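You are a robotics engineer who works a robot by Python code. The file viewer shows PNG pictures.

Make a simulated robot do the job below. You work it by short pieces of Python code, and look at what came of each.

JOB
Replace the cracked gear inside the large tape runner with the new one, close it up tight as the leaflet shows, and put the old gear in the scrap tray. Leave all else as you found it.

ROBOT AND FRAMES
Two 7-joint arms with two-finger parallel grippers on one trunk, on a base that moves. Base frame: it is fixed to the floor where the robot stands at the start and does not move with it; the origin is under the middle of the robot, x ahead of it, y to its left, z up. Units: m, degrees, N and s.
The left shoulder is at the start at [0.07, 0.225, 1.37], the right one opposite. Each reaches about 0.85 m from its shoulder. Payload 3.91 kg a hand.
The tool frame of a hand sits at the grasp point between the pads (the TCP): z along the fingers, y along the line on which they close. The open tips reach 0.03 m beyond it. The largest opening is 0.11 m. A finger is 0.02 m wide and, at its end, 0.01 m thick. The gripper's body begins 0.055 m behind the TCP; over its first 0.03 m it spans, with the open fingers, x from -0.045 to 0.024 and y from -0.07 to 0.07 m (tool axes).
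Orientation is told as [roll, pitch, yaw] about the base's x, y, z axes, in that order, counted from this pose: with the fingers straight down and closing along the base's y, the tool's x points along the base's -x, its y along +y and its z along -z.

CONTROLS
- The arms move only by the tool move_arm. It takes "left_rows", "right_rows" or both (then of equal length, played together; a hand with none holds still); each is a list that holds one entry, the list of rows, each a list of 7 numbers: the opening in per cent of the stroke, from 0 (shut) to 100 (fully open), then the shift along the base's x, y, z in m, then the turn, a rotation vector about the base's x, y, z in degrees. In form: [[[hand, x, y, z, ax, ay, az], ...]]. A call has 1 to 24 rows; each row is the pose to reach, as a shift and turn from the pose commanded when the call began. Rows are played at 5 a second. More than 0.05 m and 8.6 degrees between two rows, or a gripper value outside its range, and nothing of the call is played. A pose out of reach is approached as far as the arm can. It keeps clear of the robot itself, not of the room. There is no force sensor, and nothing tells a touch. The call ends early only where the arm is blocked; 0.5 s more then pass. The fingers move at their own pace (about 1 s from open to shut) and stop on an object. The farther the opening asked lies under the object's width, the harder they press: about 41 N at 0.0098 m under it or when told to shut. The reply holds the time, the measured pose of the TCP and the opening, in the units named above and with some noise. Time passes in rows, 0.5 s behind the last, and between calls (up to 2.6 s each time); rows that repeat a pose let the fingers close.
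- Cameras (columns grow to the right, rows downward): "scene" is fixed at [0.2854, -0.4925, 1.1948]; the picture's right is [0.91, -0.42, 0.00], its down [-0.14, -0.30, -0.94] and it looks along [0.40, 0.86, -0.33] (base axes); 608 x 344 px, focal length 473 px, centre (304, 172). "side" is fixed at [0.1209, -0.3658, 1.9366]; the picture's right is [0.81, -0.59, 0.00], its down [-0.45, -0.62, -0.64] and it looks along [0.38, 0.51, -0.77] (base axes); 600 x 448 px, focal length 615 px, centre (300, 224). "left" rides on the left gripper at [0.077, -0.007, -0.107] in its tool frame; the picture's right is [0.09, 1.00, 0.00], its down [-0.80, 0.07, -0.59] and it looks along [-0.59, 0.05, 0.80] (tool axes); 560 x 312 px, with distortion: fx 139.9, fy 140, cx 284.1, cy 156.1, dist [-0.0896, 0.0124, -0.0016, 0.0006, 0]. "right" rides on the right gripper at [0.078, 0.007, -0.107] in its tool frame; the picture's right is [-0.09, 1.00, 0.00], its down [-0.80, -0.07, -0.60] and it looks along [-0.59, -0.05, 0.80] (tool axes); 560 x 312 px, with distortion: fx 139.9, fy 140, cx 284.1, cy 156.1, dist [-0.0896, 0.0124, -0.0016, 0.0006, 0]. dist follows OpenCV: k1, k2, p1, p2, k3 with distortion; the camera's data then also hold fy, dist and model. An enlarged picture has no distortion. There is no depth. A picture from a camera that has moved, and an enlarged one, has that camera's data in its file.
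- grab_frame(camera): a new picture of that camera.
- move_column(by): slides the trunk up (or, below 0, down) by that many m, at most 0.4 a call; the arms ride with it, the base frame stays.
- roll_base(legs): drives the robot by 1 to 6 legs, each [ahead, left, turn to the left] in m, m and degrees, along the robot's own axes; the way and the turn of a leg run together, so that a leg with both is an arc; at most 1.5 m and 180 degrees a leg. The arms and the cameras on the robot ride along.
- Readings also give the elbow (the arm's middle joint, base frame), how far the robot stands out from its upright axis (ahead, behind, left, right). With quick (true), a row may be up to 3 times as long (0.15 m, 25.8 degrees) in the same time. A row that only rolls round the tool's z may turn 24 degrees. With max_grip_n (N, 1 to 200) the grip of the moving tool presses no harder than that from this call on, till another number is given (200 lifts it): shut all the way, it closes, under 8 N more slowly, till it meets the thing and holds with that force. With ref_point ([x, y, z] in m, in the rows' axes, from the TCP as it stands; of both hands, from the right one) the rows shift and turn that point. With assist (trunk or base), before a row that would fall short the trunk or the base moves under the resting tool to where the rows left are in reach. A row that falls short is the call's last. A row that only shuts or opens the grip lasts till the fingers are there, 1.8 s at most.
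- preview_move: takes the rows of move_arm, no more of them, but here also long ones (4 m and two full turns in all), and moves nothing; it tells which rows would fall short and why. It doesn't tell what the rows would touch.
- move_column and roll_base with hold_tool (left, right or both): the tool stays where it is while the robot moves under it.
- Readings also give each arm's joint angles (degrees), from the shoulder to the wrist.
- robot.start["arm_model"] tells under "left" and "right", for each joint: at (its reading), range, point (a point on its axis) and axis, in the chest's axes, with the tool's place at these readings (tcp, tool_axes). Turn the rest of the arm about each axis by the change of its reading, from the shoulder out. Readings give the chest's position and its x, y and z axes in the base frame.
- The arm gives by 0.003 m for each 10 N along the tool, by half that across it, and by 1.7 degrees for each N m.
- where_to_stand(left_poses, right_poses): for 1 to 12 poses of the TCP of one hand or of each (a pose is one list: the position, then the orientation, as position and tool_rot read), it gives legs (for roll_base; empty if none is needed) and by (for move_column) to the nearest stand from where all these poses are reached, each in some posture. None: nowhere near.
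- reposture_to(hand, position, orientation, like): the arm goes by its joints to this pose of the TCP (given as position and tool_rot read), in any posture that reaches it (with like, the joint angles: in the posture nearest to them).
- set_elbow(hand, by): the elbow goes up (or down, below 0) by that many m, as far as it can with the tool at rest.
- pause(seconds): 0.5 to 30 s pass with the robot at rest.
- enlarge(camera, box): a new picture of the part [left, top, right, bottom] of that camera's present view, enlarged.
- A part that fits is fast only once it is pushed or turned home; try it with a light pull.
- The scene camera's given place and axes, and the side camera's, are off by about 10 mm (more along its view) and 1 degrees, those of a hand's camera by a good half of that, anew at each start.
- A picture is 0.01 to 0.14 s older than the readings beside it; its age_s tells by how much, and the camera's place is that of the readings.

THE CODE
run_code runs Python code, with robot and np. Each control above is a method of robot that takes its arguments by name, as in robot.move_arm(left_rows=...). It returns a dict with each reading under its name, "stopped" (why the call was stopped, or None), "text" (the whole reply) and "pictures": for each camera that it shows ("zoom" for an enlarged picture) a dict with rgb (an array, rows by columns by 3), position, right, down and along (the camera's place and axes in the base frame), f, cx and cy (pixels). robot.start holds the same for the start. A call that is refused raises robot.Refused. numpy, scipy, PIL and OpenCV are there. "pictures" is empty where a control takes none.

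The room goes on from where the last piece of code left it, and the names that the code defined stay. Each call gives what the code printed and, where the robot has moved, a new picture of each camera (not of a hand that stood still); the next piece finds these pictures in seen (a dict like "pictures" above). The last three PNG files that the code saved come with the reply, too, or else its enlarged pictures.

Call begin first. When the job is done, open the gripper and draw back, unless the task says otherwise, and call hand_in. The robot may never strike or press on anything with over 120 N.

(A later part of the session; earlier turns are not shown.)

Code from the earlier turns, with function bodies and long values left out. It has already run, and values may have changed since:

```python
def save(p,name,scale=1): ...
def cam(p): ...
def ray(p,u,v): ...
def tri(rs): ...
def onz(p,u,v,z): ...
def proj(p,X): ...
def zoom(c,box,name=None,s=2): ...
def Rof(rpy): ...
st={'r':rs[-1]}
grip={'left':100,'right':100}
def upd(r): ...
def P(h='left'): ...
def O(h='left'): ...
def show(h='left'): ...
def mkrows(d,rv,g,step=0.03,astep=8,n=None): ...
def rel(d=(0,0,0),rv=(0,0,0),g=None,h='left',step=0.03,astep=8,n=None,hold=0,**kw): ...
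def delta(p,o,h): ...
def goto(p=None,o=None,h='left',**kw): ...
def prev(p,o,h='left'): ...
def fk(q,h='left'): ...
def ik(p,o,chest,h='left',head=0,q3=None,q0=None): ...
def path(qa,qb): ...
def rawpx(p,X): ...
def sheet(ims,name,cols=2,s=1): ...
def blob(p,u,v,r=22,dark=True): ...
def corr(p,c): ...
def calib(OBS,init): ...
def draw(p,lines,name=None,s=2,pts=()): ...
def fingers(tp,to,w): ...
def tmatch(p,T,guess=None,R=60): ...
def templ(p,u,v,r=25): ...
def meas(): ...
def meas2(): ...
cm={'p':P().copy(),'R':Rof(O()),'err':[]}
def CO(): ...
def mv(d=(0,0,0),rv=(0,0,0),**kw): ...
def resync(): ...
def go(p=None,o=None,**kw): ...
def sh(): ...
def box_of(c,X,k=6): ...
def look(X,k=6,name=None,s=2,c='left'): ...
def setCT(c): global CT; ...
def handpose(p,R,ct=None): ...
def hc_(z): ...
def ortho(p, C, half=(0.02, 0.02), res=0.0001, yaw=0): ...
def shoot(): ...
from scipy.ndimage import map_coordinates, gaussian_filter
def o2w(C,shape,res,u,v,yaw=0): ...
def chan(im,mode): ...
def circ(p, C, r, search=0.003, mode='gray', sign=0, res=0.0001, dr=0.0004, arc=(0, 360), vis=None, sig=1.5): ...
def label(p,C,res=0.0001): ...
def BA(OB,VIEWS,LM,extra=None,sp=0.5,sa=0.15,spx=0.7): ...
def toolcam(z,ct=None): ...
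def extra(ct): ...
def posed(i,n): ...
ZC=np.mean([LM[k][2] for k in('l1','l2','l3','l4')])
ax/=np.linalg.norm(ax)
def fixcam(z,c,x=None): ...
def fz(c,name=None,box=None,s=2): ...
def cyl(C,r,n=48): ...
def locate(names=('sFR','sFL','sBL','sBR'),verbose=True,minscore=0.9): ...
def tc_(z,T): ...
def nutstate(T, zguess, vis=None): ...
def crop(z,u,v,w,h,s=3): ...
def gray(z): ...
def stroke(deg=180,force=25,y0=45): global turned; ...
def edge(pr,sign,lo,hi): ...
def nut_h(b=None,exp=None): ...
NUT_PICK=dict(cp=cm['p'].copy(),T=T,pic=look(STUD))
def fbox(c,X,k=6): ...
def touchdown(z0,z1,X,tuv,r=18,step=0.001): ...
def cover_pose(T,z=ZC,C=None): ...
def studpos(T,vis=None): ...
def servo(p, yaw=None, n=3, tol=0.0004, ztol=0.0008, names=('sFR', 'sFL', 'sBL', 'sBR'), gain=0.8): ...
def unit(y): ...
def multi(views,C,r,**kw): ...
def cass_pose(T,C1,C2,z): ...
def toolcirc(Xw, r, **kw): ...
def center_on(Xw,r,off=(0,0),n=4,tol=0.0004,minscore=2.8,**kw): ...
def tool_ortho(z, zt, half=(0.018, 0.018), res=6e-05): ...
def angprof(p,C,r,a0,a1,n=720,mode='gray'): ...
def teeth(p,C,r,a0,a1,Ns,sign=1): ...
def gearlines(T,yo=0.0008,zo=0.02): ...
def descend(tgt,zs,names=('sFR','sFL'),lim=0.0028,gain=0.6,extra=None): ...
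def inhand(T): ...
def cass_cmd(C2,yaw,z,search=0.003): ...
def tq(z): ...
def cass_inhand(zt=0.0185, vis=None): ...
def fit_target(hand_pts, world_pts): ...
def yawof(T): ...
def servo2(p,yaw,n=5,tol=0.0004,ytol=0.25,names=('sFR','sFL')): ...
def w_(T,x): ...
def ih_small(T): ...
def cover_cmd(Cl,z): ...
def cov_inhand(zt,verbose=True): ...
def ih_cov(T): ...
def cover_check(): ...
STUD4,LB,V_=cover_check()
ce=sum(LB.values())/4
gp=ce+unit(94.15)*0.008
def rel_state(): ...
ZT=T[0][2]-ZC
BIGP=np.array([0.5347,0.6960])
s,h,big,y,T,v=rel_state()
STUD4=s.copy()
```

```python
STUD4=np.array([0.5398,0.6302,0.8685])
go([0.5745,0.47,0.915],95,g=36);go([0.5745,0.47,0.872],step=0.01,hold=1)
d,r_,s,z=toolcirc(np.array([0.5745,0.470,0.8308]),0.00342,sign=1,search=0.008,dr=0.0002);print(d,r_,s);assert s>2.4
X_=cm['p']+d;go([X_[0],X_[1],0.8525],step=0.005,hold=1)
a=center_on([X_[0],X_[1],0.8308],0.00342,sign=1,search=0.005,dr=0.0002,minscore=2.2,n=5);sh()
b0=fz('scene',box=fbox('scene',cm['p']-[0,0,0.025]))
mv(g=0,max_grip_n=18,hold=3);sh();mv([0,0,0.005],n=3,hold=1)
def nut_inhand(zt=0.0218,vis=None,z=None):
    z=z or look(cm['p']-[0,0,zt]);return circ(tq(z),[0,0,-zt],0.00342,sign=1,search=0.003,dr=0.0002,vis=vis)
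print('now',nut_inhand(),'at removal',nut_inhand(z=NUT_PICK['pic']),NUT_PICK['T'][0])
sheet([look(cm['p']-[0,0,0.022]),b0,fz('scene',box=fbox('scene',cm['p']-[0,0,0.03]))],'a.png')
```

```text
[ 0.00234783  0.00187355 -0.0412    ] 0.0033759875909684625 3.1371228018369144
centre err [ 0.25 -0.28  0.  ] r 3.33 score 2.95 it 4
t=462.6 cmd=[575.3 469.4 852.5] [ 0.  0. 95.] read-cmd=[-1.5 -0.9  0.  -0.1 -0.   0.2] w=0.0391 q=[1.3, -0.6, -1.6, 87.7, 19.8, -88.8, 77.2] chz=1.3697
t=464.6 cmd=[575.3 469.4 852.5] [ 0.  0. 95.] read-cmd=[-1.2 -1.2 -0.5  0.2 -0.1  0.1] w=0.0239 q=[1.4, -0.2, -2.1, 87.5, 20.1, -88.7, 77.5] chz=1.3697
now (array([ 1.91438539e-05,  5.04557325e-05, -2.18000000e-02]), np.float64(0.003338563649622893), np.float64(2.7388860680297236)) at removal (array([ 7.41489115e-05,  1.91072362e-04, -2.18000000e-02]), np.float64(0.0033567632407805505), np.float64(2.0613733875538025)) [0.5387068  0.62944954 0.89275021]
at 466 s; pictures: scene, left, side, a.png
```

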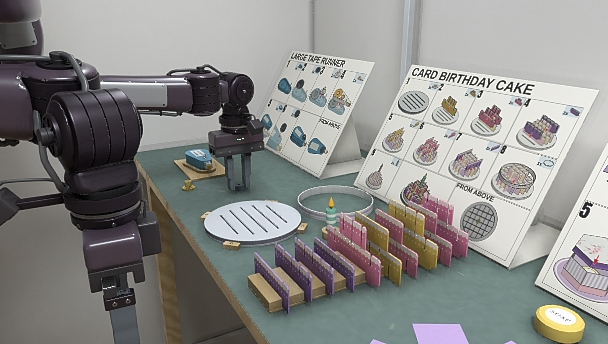

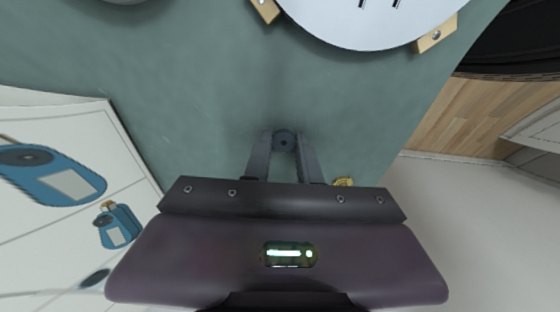

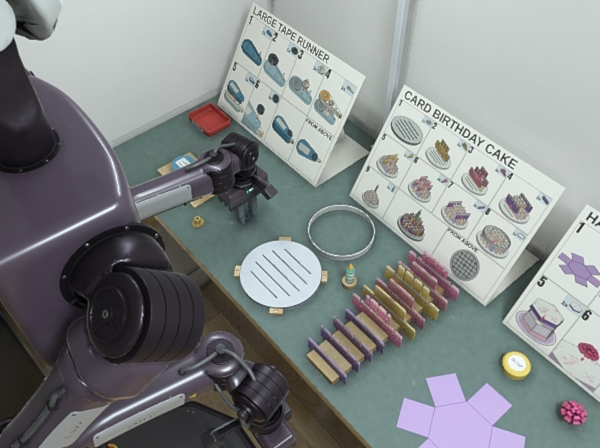

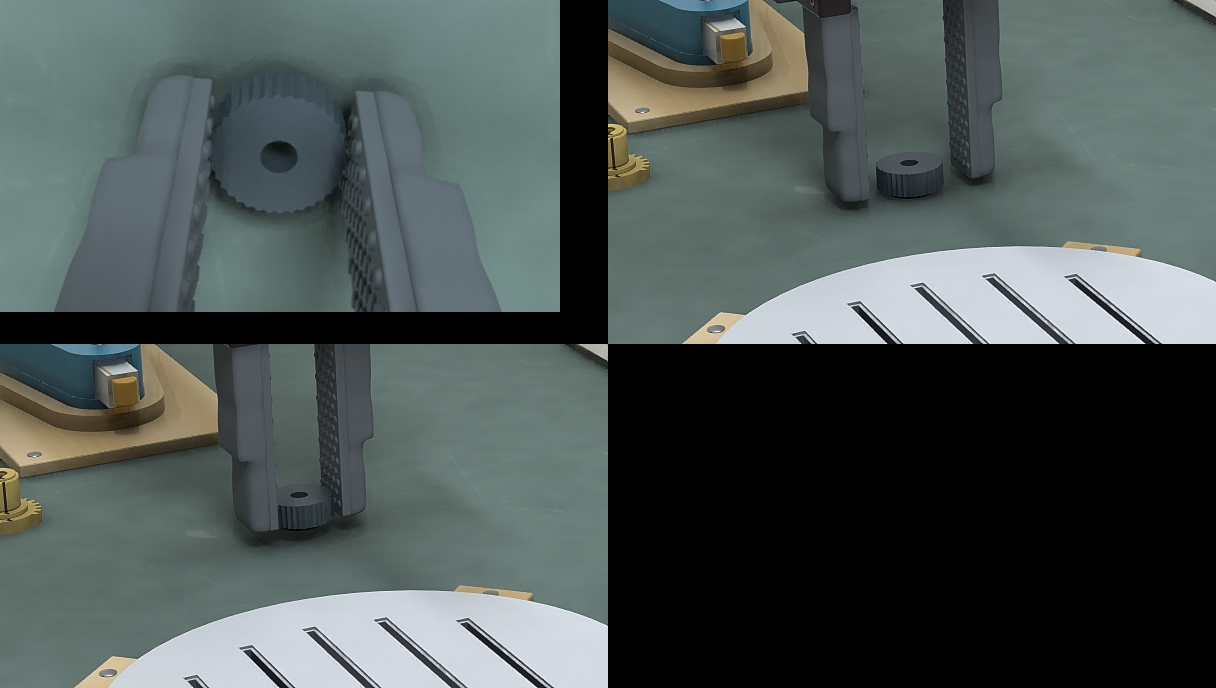

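```python
mv([0,0,0.06],step=0.012);go([STUD4[0],STUD4[1],0.915],95,step=0.025,hold=1)
go([cm['p'][0],cm['p'][1],0.904],step=0.004,hold=1)
tgt=STUD4.copy();T=servo2([tgt[0],tgt[1],0.9035],95)
b=fz('scene');s_=fz('side')
def ih_nut(T): return (nut_inhand()[0][:2]*1000).round(2)
T,ims=descend(tgt,[0.9000,0.898,0.896,0.8935,0.8915,0.8905],extra=ih_nut,gain=0.5)
sheet([crop(i,315,165,75,55) for i in [b]+ims][:8],'a.png',cols=4);look(STUD4,name='b.png');
```

```text
servo err [-0.13  0.06 -0.19] 0.27 true-cmd [-0.85  0.36  0.39] it 5
cmd z 0.9000 true z 0.9005 xy err [ 0.53 -0.11] read-cmd [-1.3 -1.3  0.2  0.1  0.   0. ] [0.02 0.06]
cmd z 0.8980 true z 0.8983 xy err [-0.25  0.04] read-cmd [-1.8 -1.4  0.8  0.1  0.   0. ] [0.02 0.06]
cmd z 0.8960 true z 0.8966 xy err [-0.49 -0.12] read-cmd [-1.8 -1.3 -0.2  0.1  0.   0. ] [0.02 0.05]
cmd z 0.8935 true z 0.8937 xy err [0.05 0.21] read-cmd [-0.6 -2.7  0.8  0.   0.   0. ] [ 0.02 -0.03]
cmd z 0.8915 true z 0.8933 xy err [0.11 0.04] read-cmd [-0.5 -2.8  2.3  0.1  0.1  0. ] [ 0.02 -0.04]
cmd z 0.8905 true z 0.8930 xy err [ 0.09 -0.01] read-cmd [-1.9 -2.1  1.2  0.1  0.1  0. ] [ 0.01 -0.05]
at 478 s; pictures: scene, left, side, a.png, b.png
```

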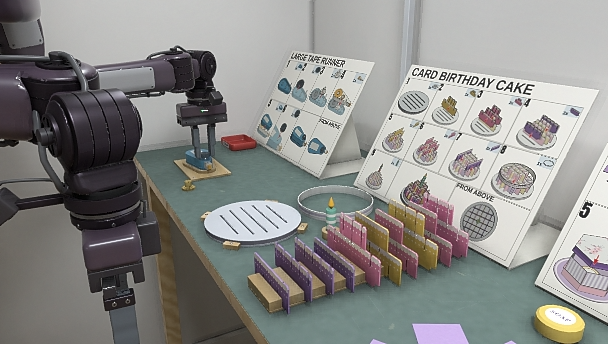

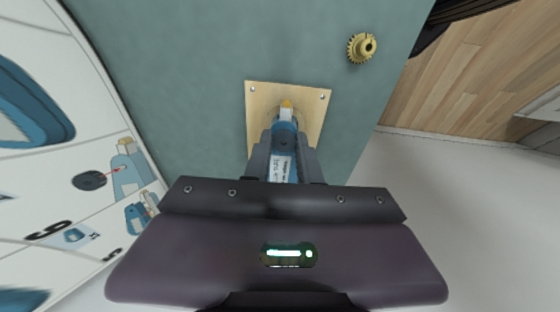

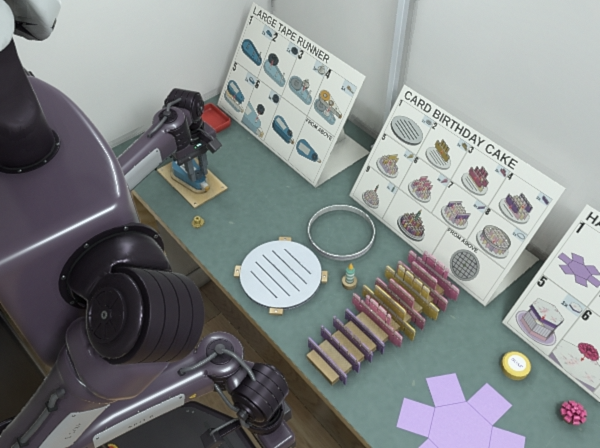

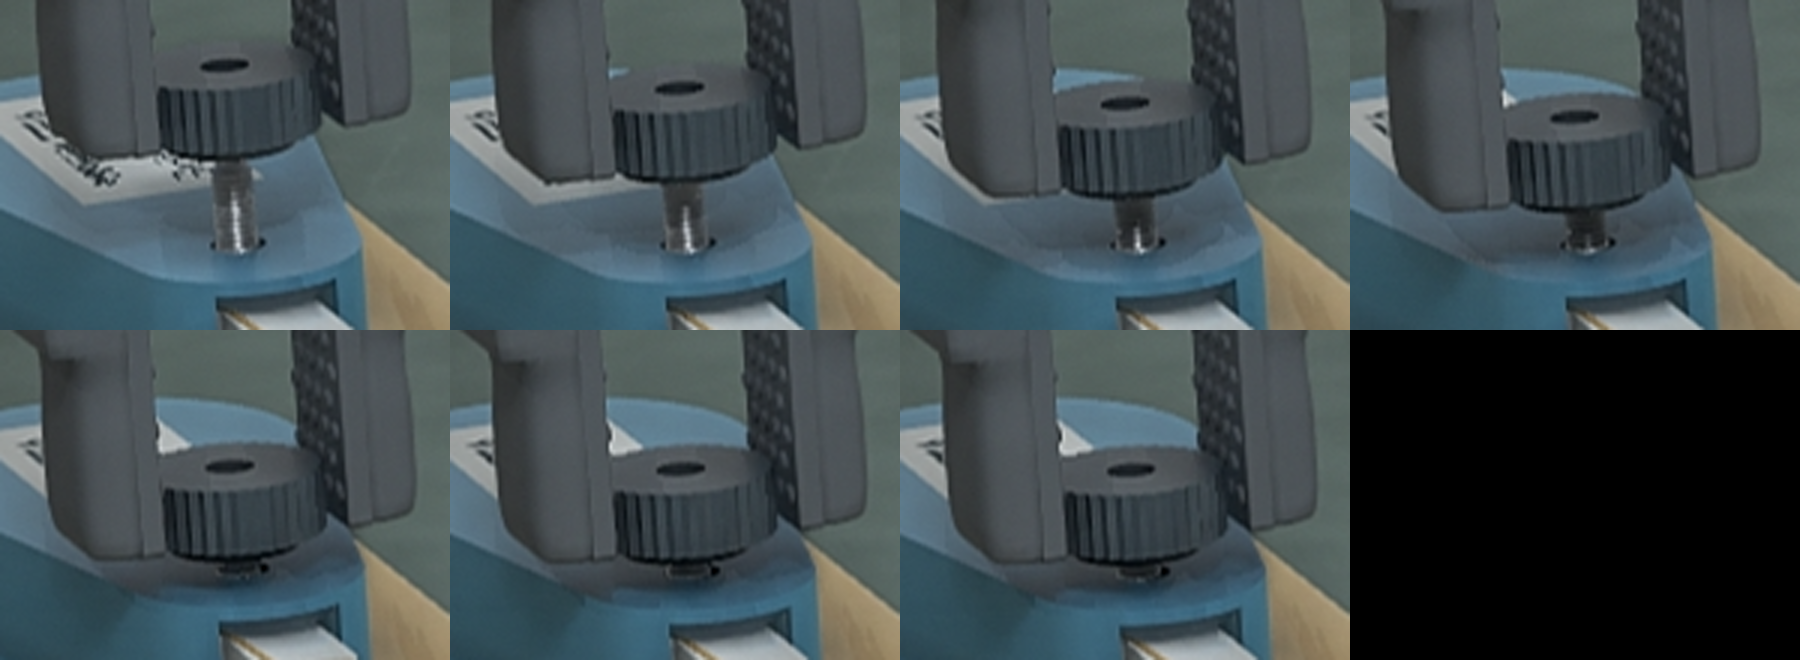

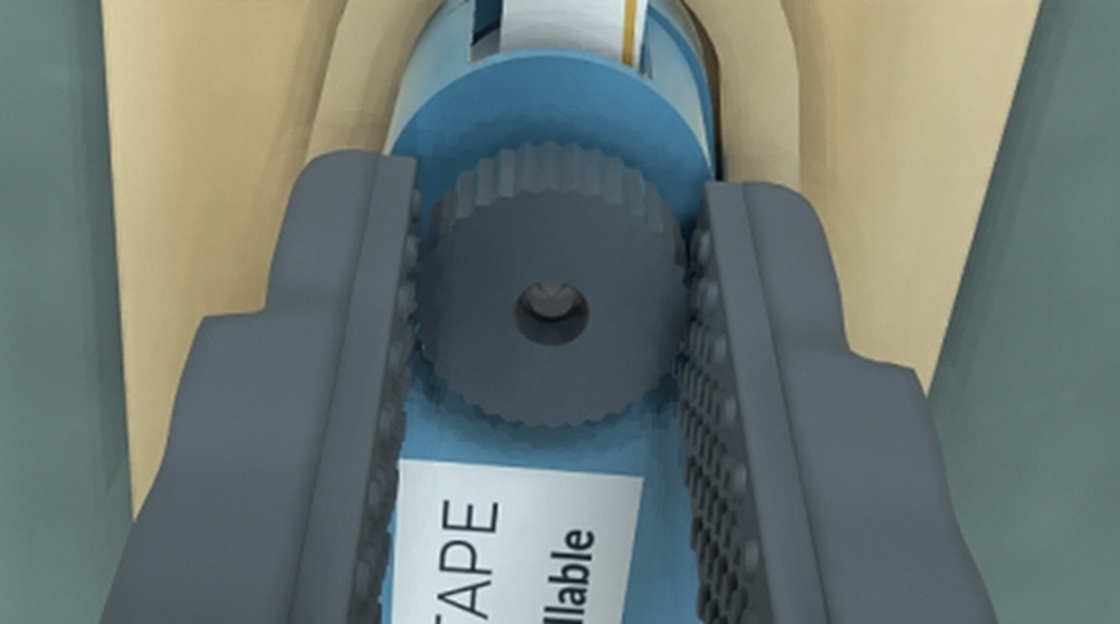

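```python
print(cm['p'],nut_h(exp=4.2)[:3])
mv([0,0,0.0005],rv=[0,0,-50],astep=6);down=50
mv([0,0,0.001]);mv(g=33)
NX=np.array([0.5393,0.6298]);height=4.2
def cw_stroke(height,deg=180,force=18,press=0.0008,astep=10):
    # from open fingers at yaw 95: swing to 225, grip, turn clockwise, release, back to 95
    go([*NX,0.8878+height/1000]);mv(rv=[0,0,225-(CO()[2]%360)],astep=18)
    mv(g=0,max_grip_n=force,hold=1);w=st['r']['left_grip_width']
    mv([0,0,-press]);mv([0,0,-deg/360e3],rv=[0,0,-deg],astep=astep);e=cm['err'][-1].round(1)
    mv(g=33);mv(rv=[0,0,95-(CO()[2]%360)],astep=18)
    return w,e
mv(rv=[0,0,50],astep=18);h=nut_h(exp=4.1);print(down,round(h[0]-0.72,2),h[1:3]);ims=[crop(h[3],320,185,70,55)]
for k in range(3):
    w,e=cw_stroke(h[0]-0.72);down+=180;h=nut_h(exp=h[0]-0.72-0.4);print(down,round(h[0]-0.72,2),h[1:3],w,e);ims.append(crop(h[3],320,185,70,55))
sh();sheet(ims,'a.png');look(STUD4,name='b.png');
```

```text
[0.54074002 0.62977219 0.8905    ] (4.79, 164.97, array([342.2, 234.3], dtype=float32))
50 3.96 (165.39, array([341.9, 234.5], dtype=float32))
230 3.59 (167.14, array([337.7, 235.4], dtype=float32)) 0.0241 [ 0.1 -1.1 -0.8  0.2 -0.2 -0.1]
410 3.05 (168.08, array([339.8, 235.1], dtype=float32)) 0.0241 [-2.3 -0.5  1.5 -0.1  0.2 -0.3]
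590 2.46 (169.62, array([339.6, 235.3], dtype=float32)) 0.0241 [ 0.3 -1.8  2.  -0.1  0.1 -0. ]
t=513.0 cmd=[539.3 629.8 889.6] [ 0.  0. 95.] read-cmd=[-0.2 -2.4  0.6  0.1  0.2  0.1] w=0.0359 q=[0.9, 2.0, 22.0, 93.2, 15.1, -95.0, 58.2] chz=1.3698
at 513 s; pictures: scene, left, side, a.png, b.png
```

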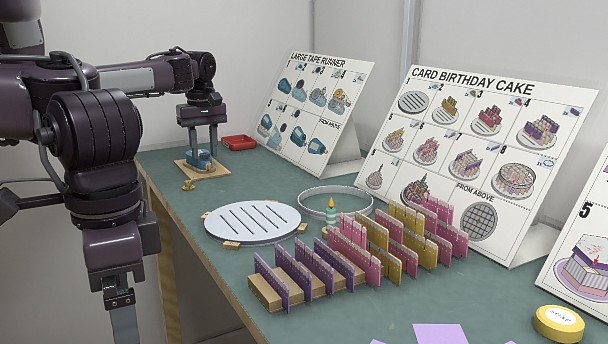

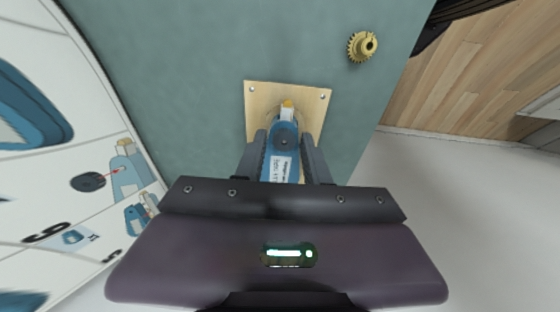

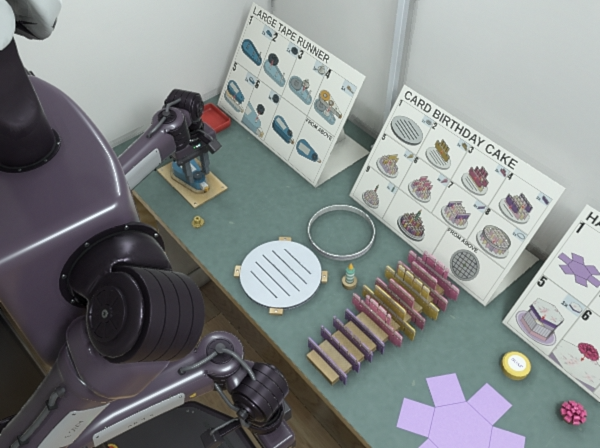

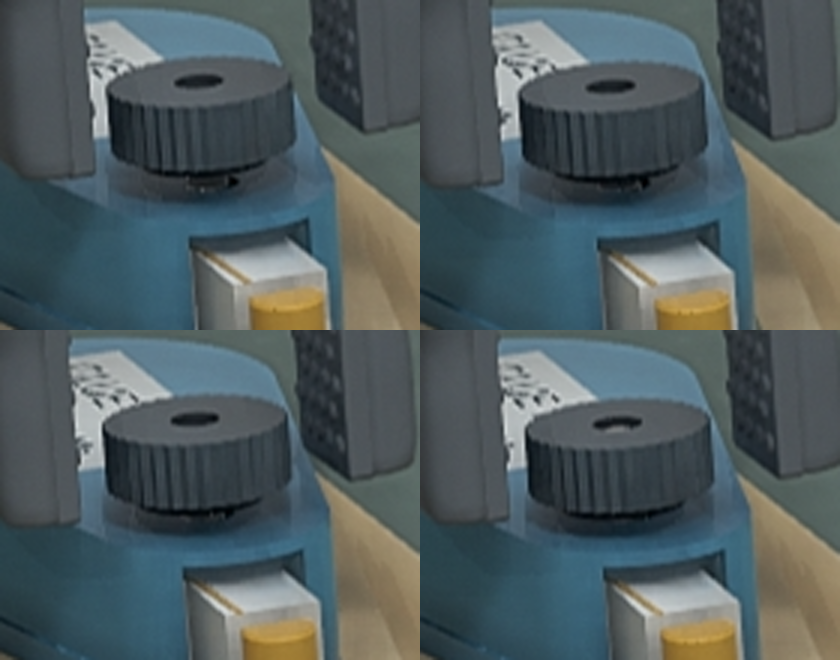

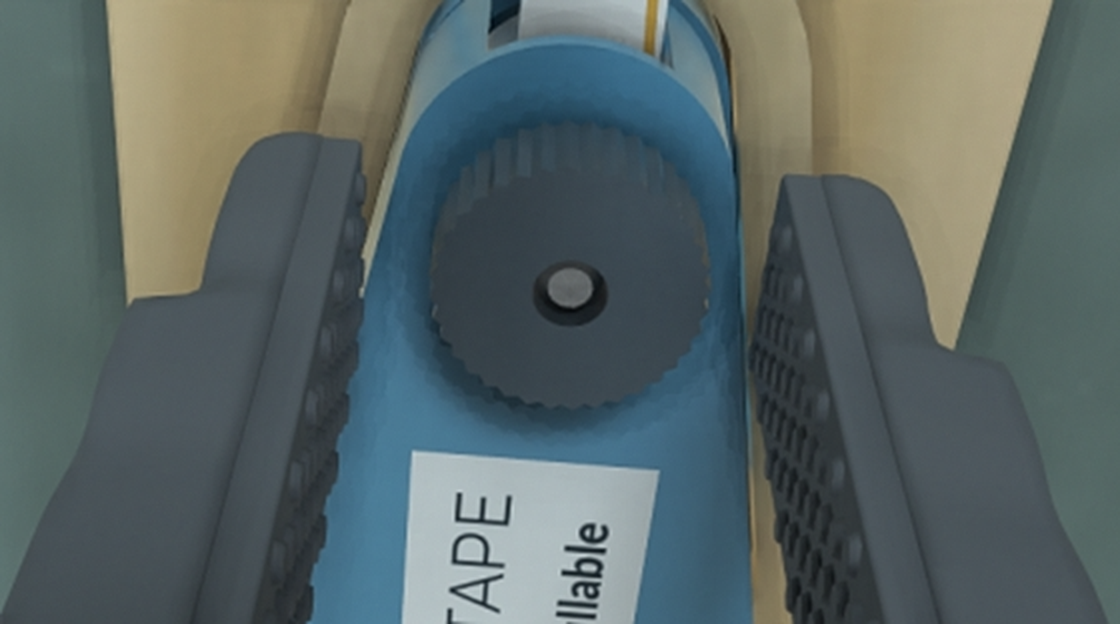

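```python
ims=[]
for k in range(3):
    w,e=cw_stroke(h[0]-0.72,press=0.0002);down+=180;h=nut_h(exp=h[0]-0.72-0.5);print(down,round(h[0]-0.72,2),h[1:3],w,e);ims.append(crop(h[3],320,185,70,55))
mv([0,0,0.027],step=0.008);go([0.535,0.694,0.915],94,g=68,hold=1)
STUD4=np.array([0.5392,0.6299,0.8685]);s,hh,big,y,T,v=rel_state()
sheet(ims,'a.png');fz('scene','b.png');fz('side','c.png');
```

```text
770 1.83 (170.39, array([340.4, 234.6], dtype=float32)) 0.0239 [-1.1 -0.4  0.4 -0.   0.1 -0. ]
950 1.39 (171.97, array([339.9, 235.2], dtype=float32)) 0.0239 [ 0.3 -1.2  0.5  0.  -0.1 -0. ]
1130 0.92 (172.86, array([338.9, 235. ], dtype=float32)) 0.0242 [-0.2 -2.   0.   0.1  0.1  0.1]
stud [539.41 630.14] 3.0 hole-stud [0.79 0.41] big [536.42 696.44] yaw 93.29 len 56.14 tcp [534.11 694.   915.98]
at 545 s; pictures: scene, left, side, a.png, b.png, c.png
```

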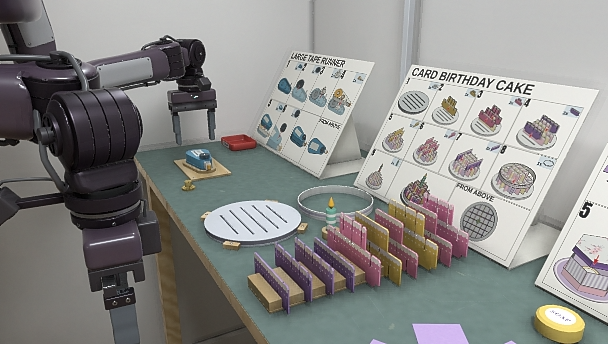

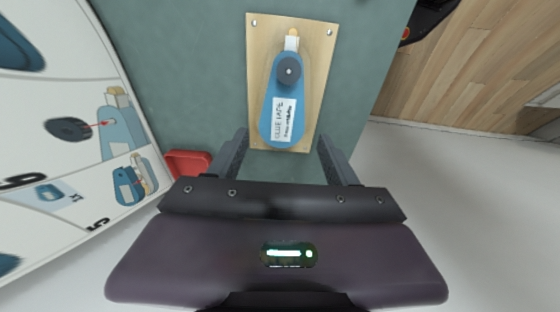

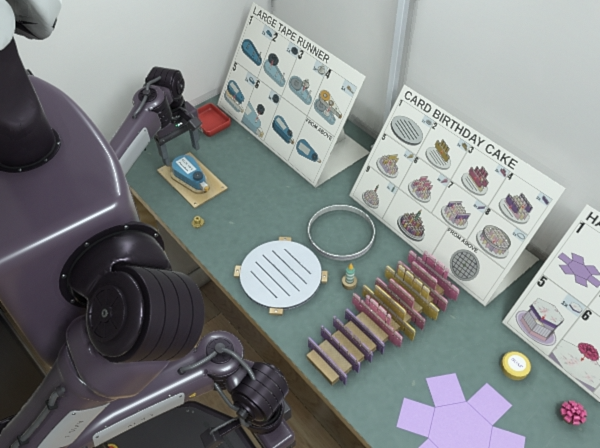

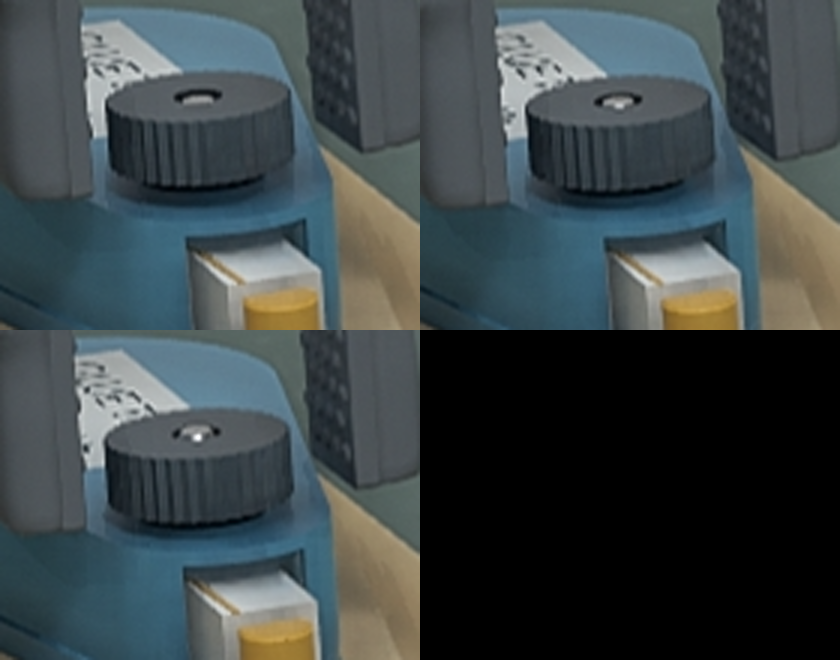

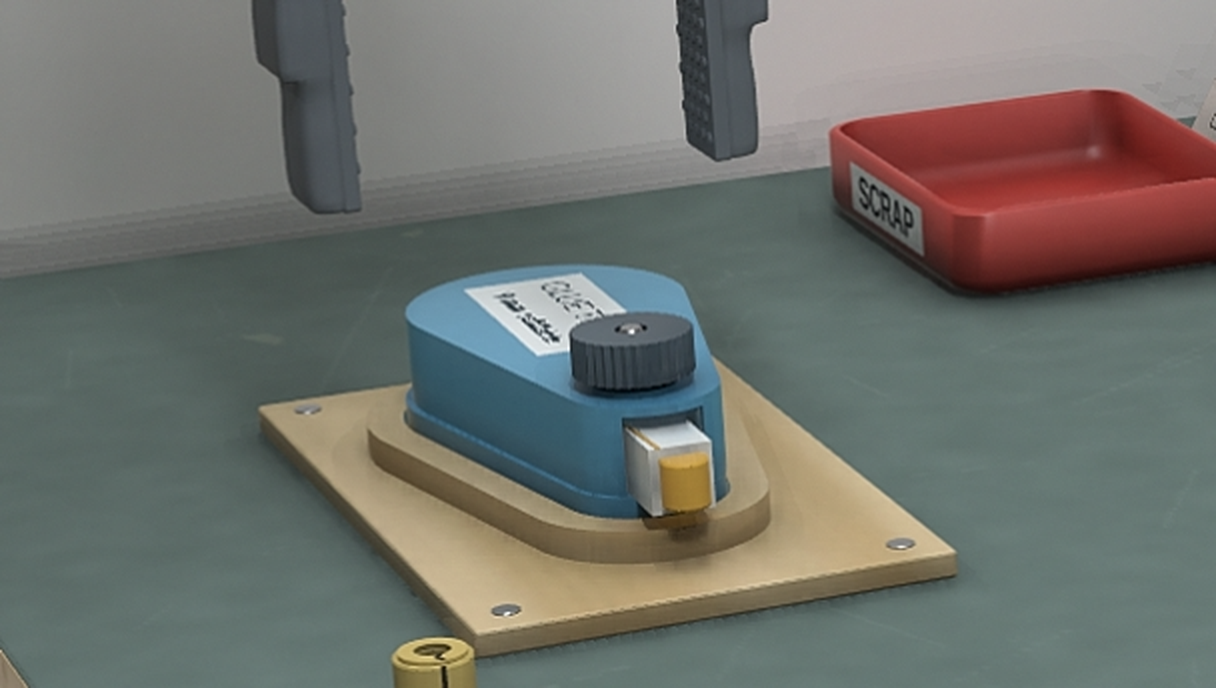

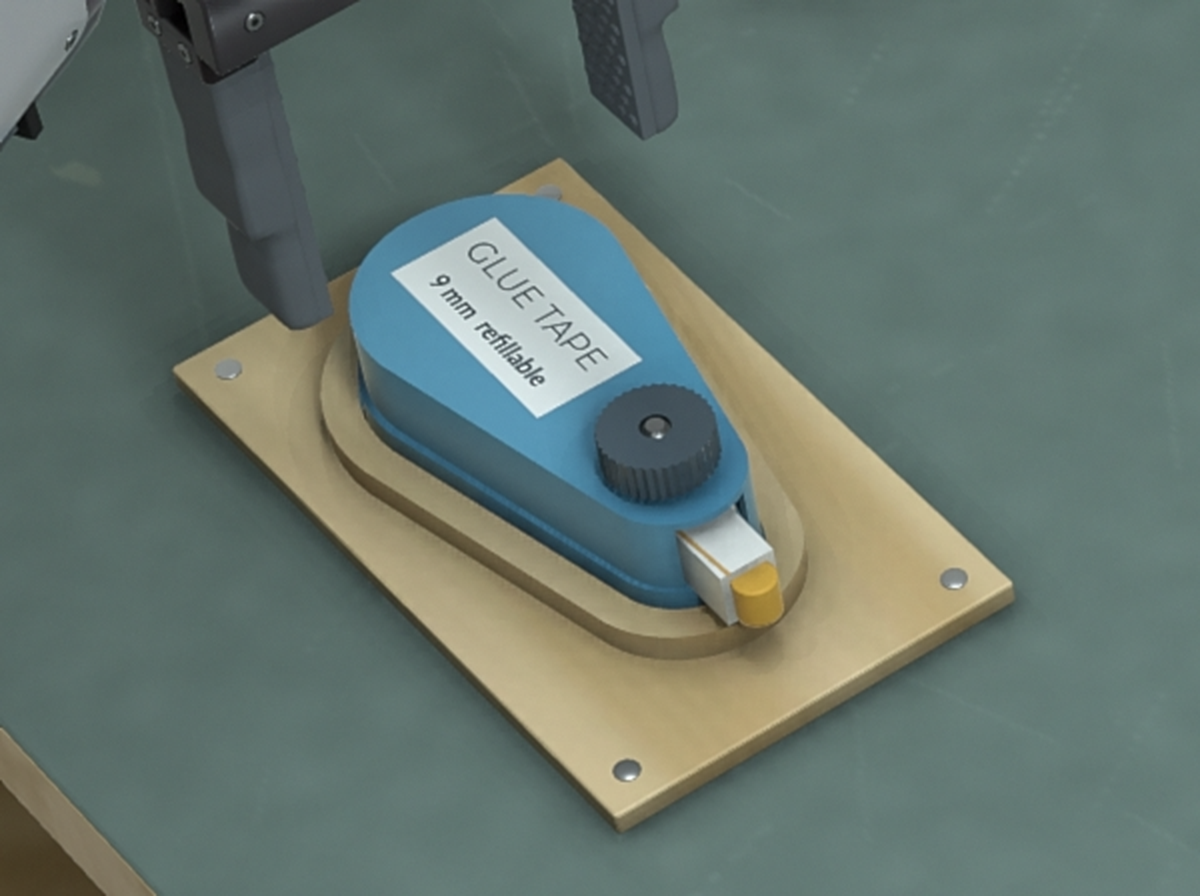

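```python
go([*NX,0.915],95,g=33);go([*NX,0.889],95,step=0.006)
w,e=cw_stroke(0.9,press=0.0);down+=180;h=nut_h(exp=0.4);print(down,round(h[0]-0.72,2),h[1:3],w,e)
def nutgap():
    # height of the stud's top over the nut's top, from parallax in the hand camera
    T=locate(('sFR','sFL'),verbose=False);p=tc_(look(STUD4),T);return gap_from(p)
def gap_from(p):
    s=circ(p,STUD4,0.00198,search=0.0015,sign=-1,dr=0.0002,res=0.00005,sig=2)[0]
    n=circ(p,[s[0],s[1],0.867],0.0034,search=0.0015,sign=1,dr=0.0002,res=0.00005,sig=2)[0]
    o=p['position'];u=(n-o);hd=u[:2]/np.linalg.norm(u[:2]);t=((s-o)[:2]@hd)/(u[:2]@hd);return round((o[2]+t*u[2])*1000,2)
print('nut top now',nutgap(),'original',[gap_from(posed(i,'stud')) for i in (0,2,3,5,6,7)])
```

```text
1310 0.42 (173.94, array([339.6, 234.9], dtype=float32)) 0.0239 [ 0.1 -1.2  1.5 -0.1 -0.1 -0.2]
nut top now 867.37 original [np.float64(866.93), np.float64(867.02), np.float64(866.98), np.float64(867.08), np.float64(867.06), np.float64(867.17)]
at 558 s; pictures: scene, left, side, 2183_zoom.png, 2185_zoom.png, 2187_zoom.png
```

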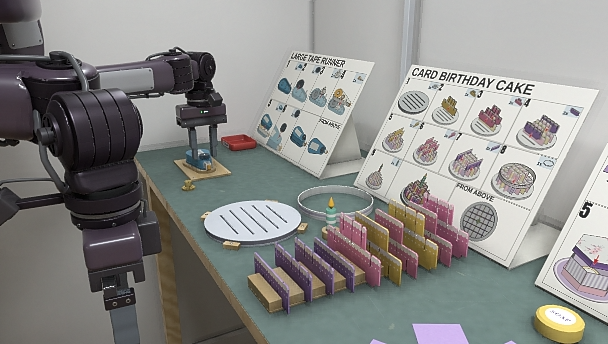

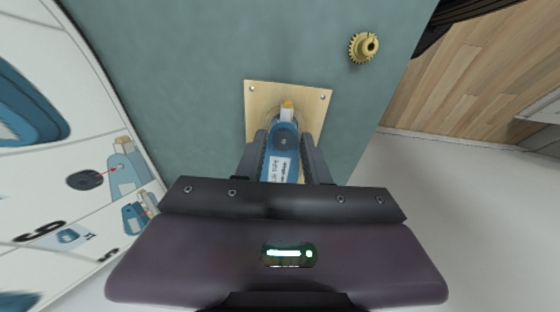

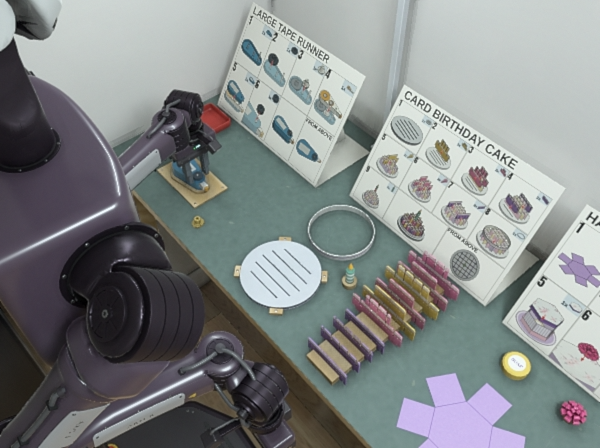

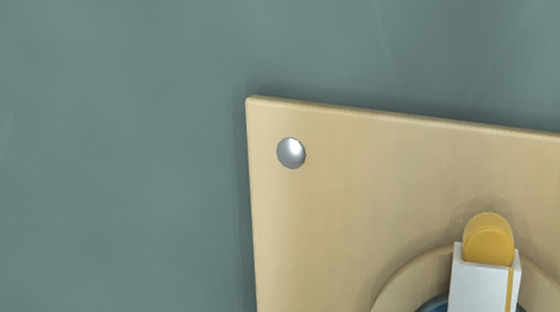

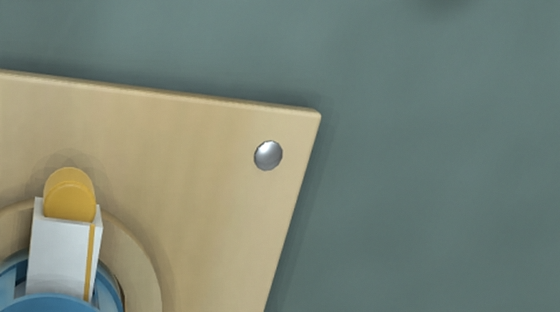

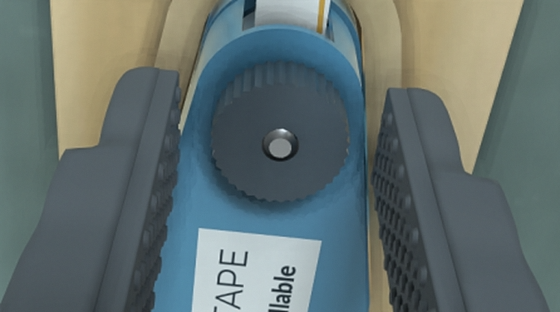

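```python
go([*NX,0.888]);mv(rv=[0,0,85],astep=18);mv(g=0,max_grip_n=15,hold=1);mv([0,0,-0.0002],rv=[0,0,-85],astep=6);down+=85;mv(g=33);print('nut top',nutgap())
mv([0,0,0.025],step=0.008);go([0.5345,0.6935,0.913],93.7,g=68);go([0.5345,0.6935,0.868],step=0.008,hold=1)
ZT=0.008;s,hh,big,y,T,v=rel_state()
T=servo2([0.5348,0.6955,0.8645],93.7,n=4);b0=fz('scene')
mv(g=0,max_grip_n=15,hold=4);sh();b1=fz('scene');T=locate(('sFR','sFL'))
mv(g=68,hold=1);s,hh,big,y,T,v=rel_state()
sheet([crop(i,285,200,130,80,3) for i in (b0,b1,fz('scene'))],'a.png')
```

```text
nut top 867.04
stud [538.41 630.27] 4.5 hole-stud [0.43 0.59] big [536.8  696.83] yaw 91.76 len 56.06 tcp [535.65 695.14 868.57]
servo err [0.06 0.3  0.38] 0.03 true-cmd [0.31 1.48 0.46] it 2
t=574.0 cmd=[534.4 693.7 863.7] [ 0.   0.  93.8] read-cmd=[-1.2 -0.8  0.4  0.2  0.   0.2] w=0.0591 q=[5.7, 3.9, 32.2, 83.2, 10.1, -89.9, 51.7] chz=1.3704
true-cmd [ 0.67  1.3   0.54 -0.    0.01  0.07] {'sFR': np.float64(2.51), 'sFL': np.float64(2.37)} res 0.1
stud [538.42 630.06] 3.9 hole-stud [0.36 0.13] big [534.88 696.08] yaw 93.39 len 55.56 tcp [534.58 695.18 864.14]
at 575 s; pictures: scene, left, side, a.png
```

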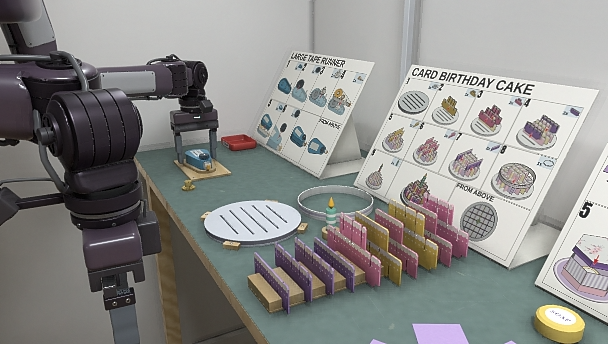

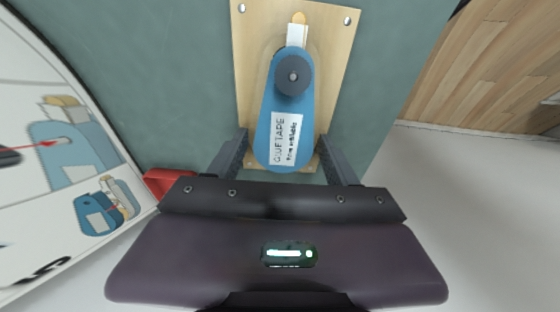

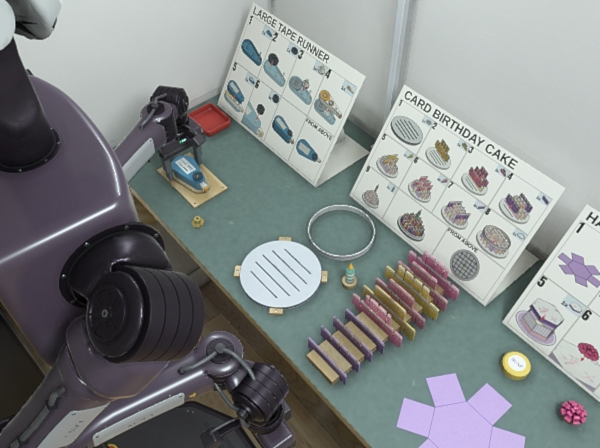

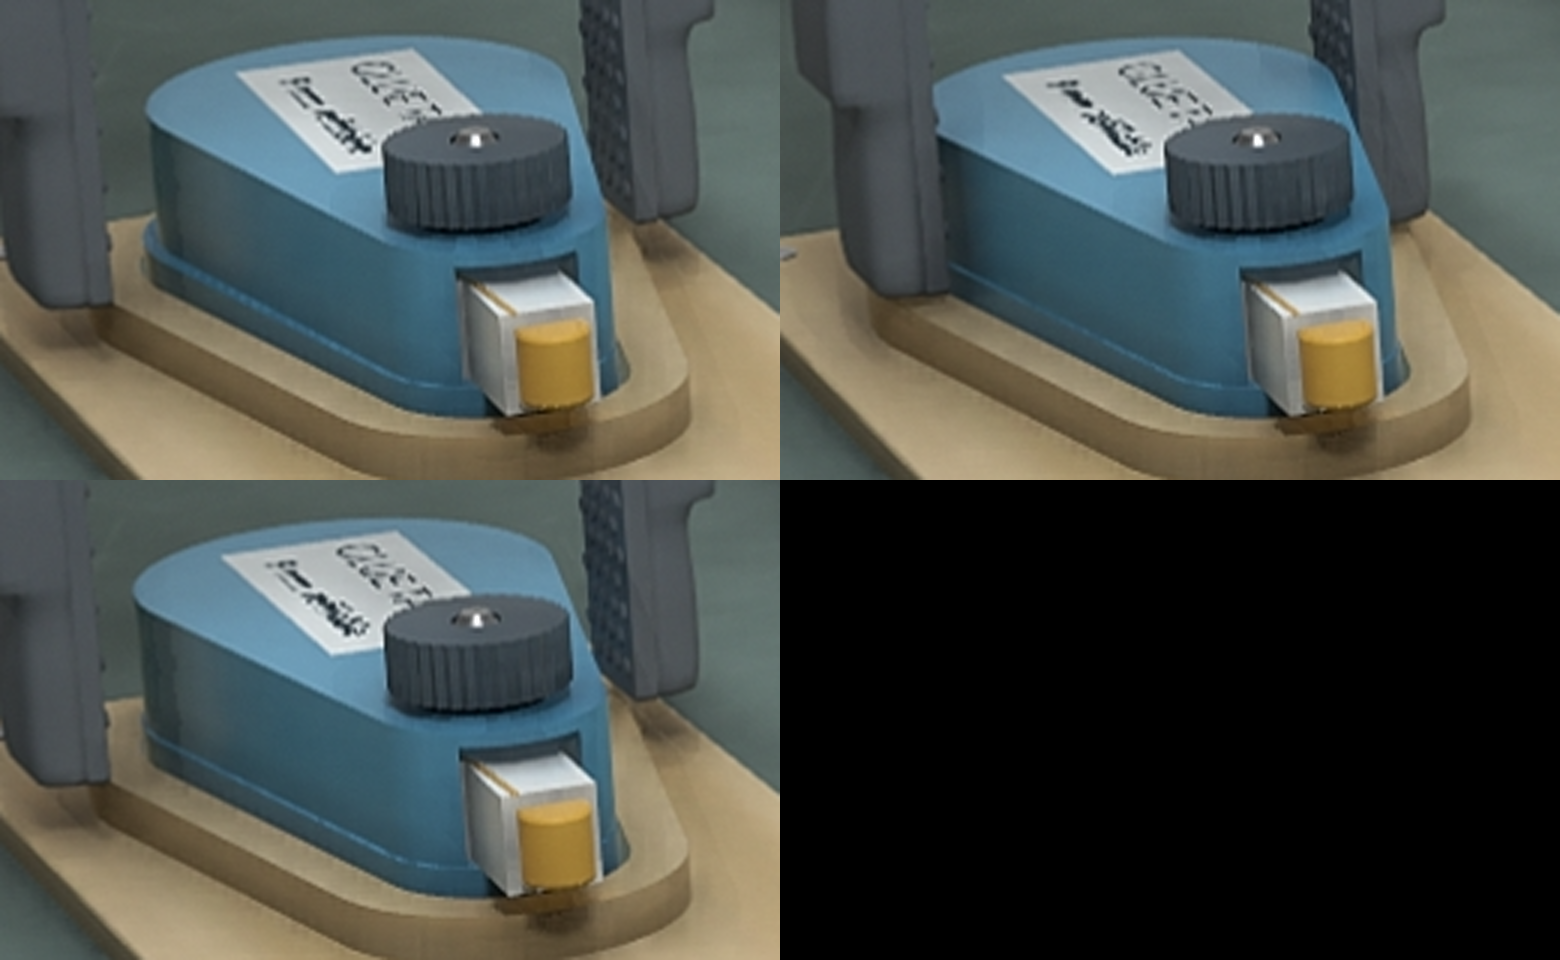

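```python
STUD4=np.array([0.5385,0.6301,0.8685])
mv([0,0,0.05],step=0.008);go([0.5385,0.6295,0.914],95,g=33);mv(rv=[0,0,65],astep=15);go([0.5385,0.6295,0.8885],step=0.006,hold=1)
T=servo([0.5387,0.6301,0.8888],n=4,tol=0.0004)
def knurl(T,N=None):
    p=tc_(look(STUD4),T);c=circ(p,[STUD4[0],STUD4[1],0.867],0.0034,search=0.0015,sign=1,dr=0.0002,res=0.00007)[0];y=yawof(T)
    th,g=angprof(p,c,0.01235,y-40,y+40,mode='rb');g=g-gaussian_filter(g,60)
    A={n:np.mean(g*np.exp(-1j*n*np.radians(th))) for n in (range(28,48) if N is None else [N])};n=max(A,key=lambda k:abs(A[k]))
    return n,(-np.degrees(np.angle(A[n]))/n)%(360/n),abs(A[n])
print(knurl(T))
mv(g=0,max_grip_n=15,hold=2);T=locate(('sFR','sFL'));print(knurl(T));look(STUD4,name='a.png');
```

```text
servo err [0.24 0.06 0.14] true-cmd [0.51 0.31 1.37] it 1
(28, np.float64(0.058338420906885693), np.float64(1.629274373030657))
true-cmd [ 0.35  0.03  1.24 -0.    0.   -0.02] {'sFR': np.float64(2.35), 'sFL': np.float64(2.16)} res 0.1
(28, np.float64(12.447562389283522), np.float64(1.733899835197079))
at 584 s; pictures: scene, left, side, a.png
```

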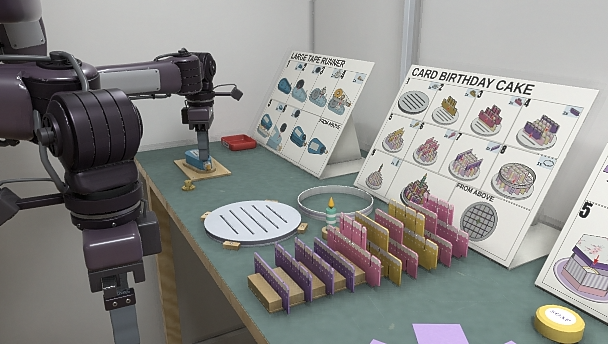

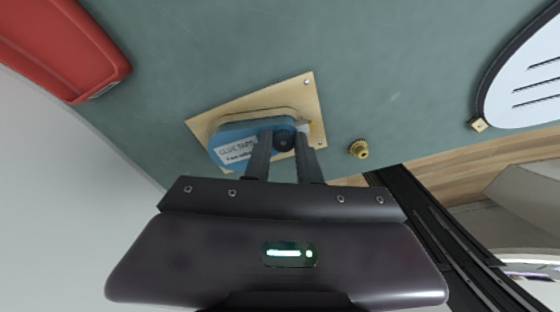

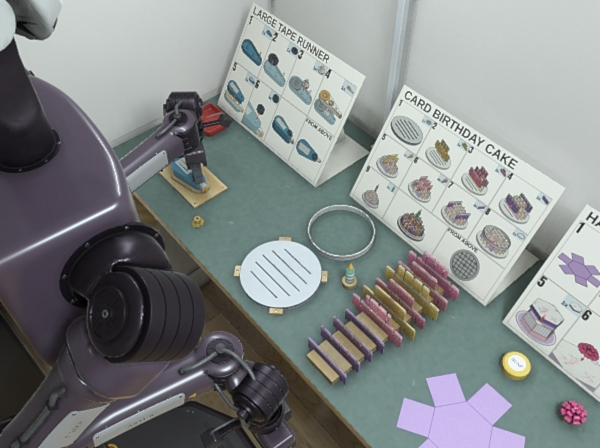

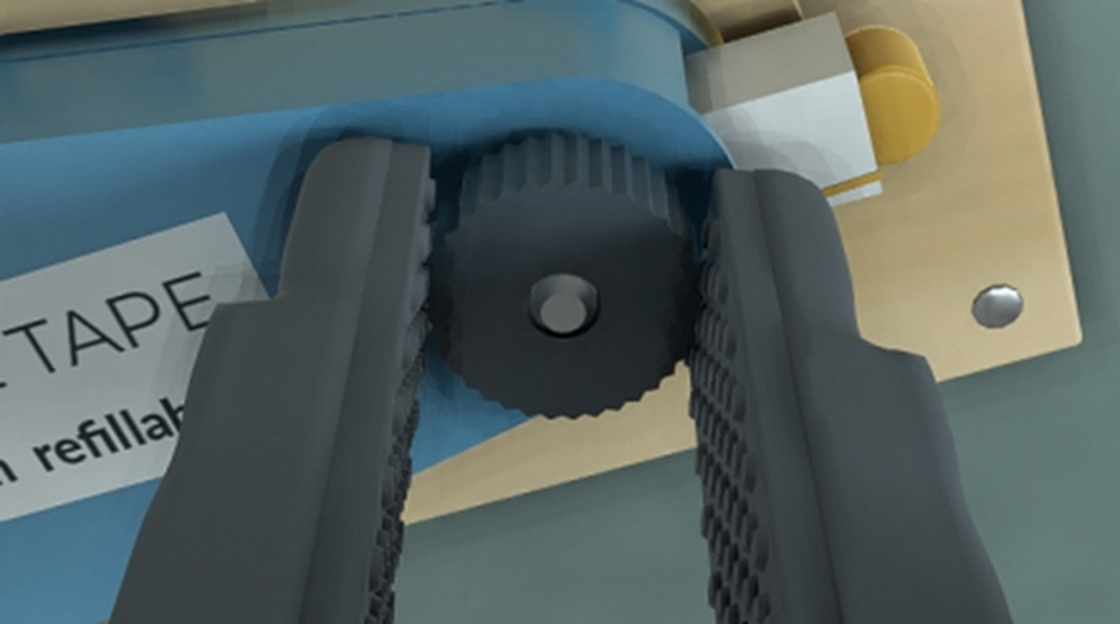

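```python
def knurl(T,N=None):
    p=tc_(look(STUD4),T);c=circ(p,[STUD4[0],STUD4[1],0.867],0.0034,search=0.0015,sign=1,dr=0.0002,res=0.00007)[0];y=yawof(T)
    rs=np.linspace(0.011,0.0138,40);G=np.array([np.log(angprof(p,c,r,y-42,y+42,n=300)[1]+5) for r in rs]);th=np.linspace(y-42,y+42,300)
    lo=G[:5].mean(0);hi=G[-5:].mean(0);wgt=np.clip(abs(hi-lo),0,0.4);ed=np.clip((G-lo)/(hi-lo+1e-6),0,1).mean(0);ed=(ed-gaussian_filter(ed,25))*wgt
    A={n:np.mean(-ed*np.exp(-1j*n*np.radians(th))) for n in (range(28,48) if N is None else [N])};n=max(A,key=lambda k:abs(A[k]))
    return n,round((-np.degrees(np.angle(A[n]))/n)%(360/n),2),round(abs(A[n])*1000,1)
print(knurl(T))
NK=36
def tighten(steps,step=7):
    T=locate(('sFR','sFL'),verbose=False);ph=knurl(T,NK)[1];tot=0;out=[]
    for i in range(steps):
        mv(rv=[0,0,-step],n=2,hold=1);T=locate(verbose=False);k=knurl(T,NK);d=((k[1]-ph+8.5)%10)-8.5;ph=k[1];tot+=d;out.append(d)
        print(f'yaw cmd {CO()[2]%360:.1f} lag {((yawof(T)-CO()[2]+180)%360-180):.2f} read lag {cm["err"][-1][5]:.1f} nut step {d:.1f} total {tot:.1f} amp {k[2]} w {st["r"]["left_grip_width"]} xyz',((T[0]-STUD4)*1000).round(1))
        if len(out)>=2 and abs(out[-1])<1.5 and abs(out[-2])<1.5: break
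    return tot
tighten(3)
```

```text
(36, np.float64(8.98), np.float64(15.3))
yaw cmd 153.0 lag 0.09 read lag 0.0 nut step -1.9 total -1.9 amp 8.4 w 0.0238 xyz [-0.9  0.3 20.4]
yaw cmd 146.0 lag 0.69 read lag 0.3 nut step -5.9 total -7.9 amp 7.0 w 0.0238 xyz [-0.7  0.3 20. ]
yaw cmd 139.0 lag 0.39 read lag 0.2 nut step -6.2 total -14.1 amp 1.4 w 0.0238 xyz [-0.7  0.2 20.2]
at 587 s; pictures: scene, left, side, 2312_zoom.png, 2314_zoom.png, 2316_zoom.png
```

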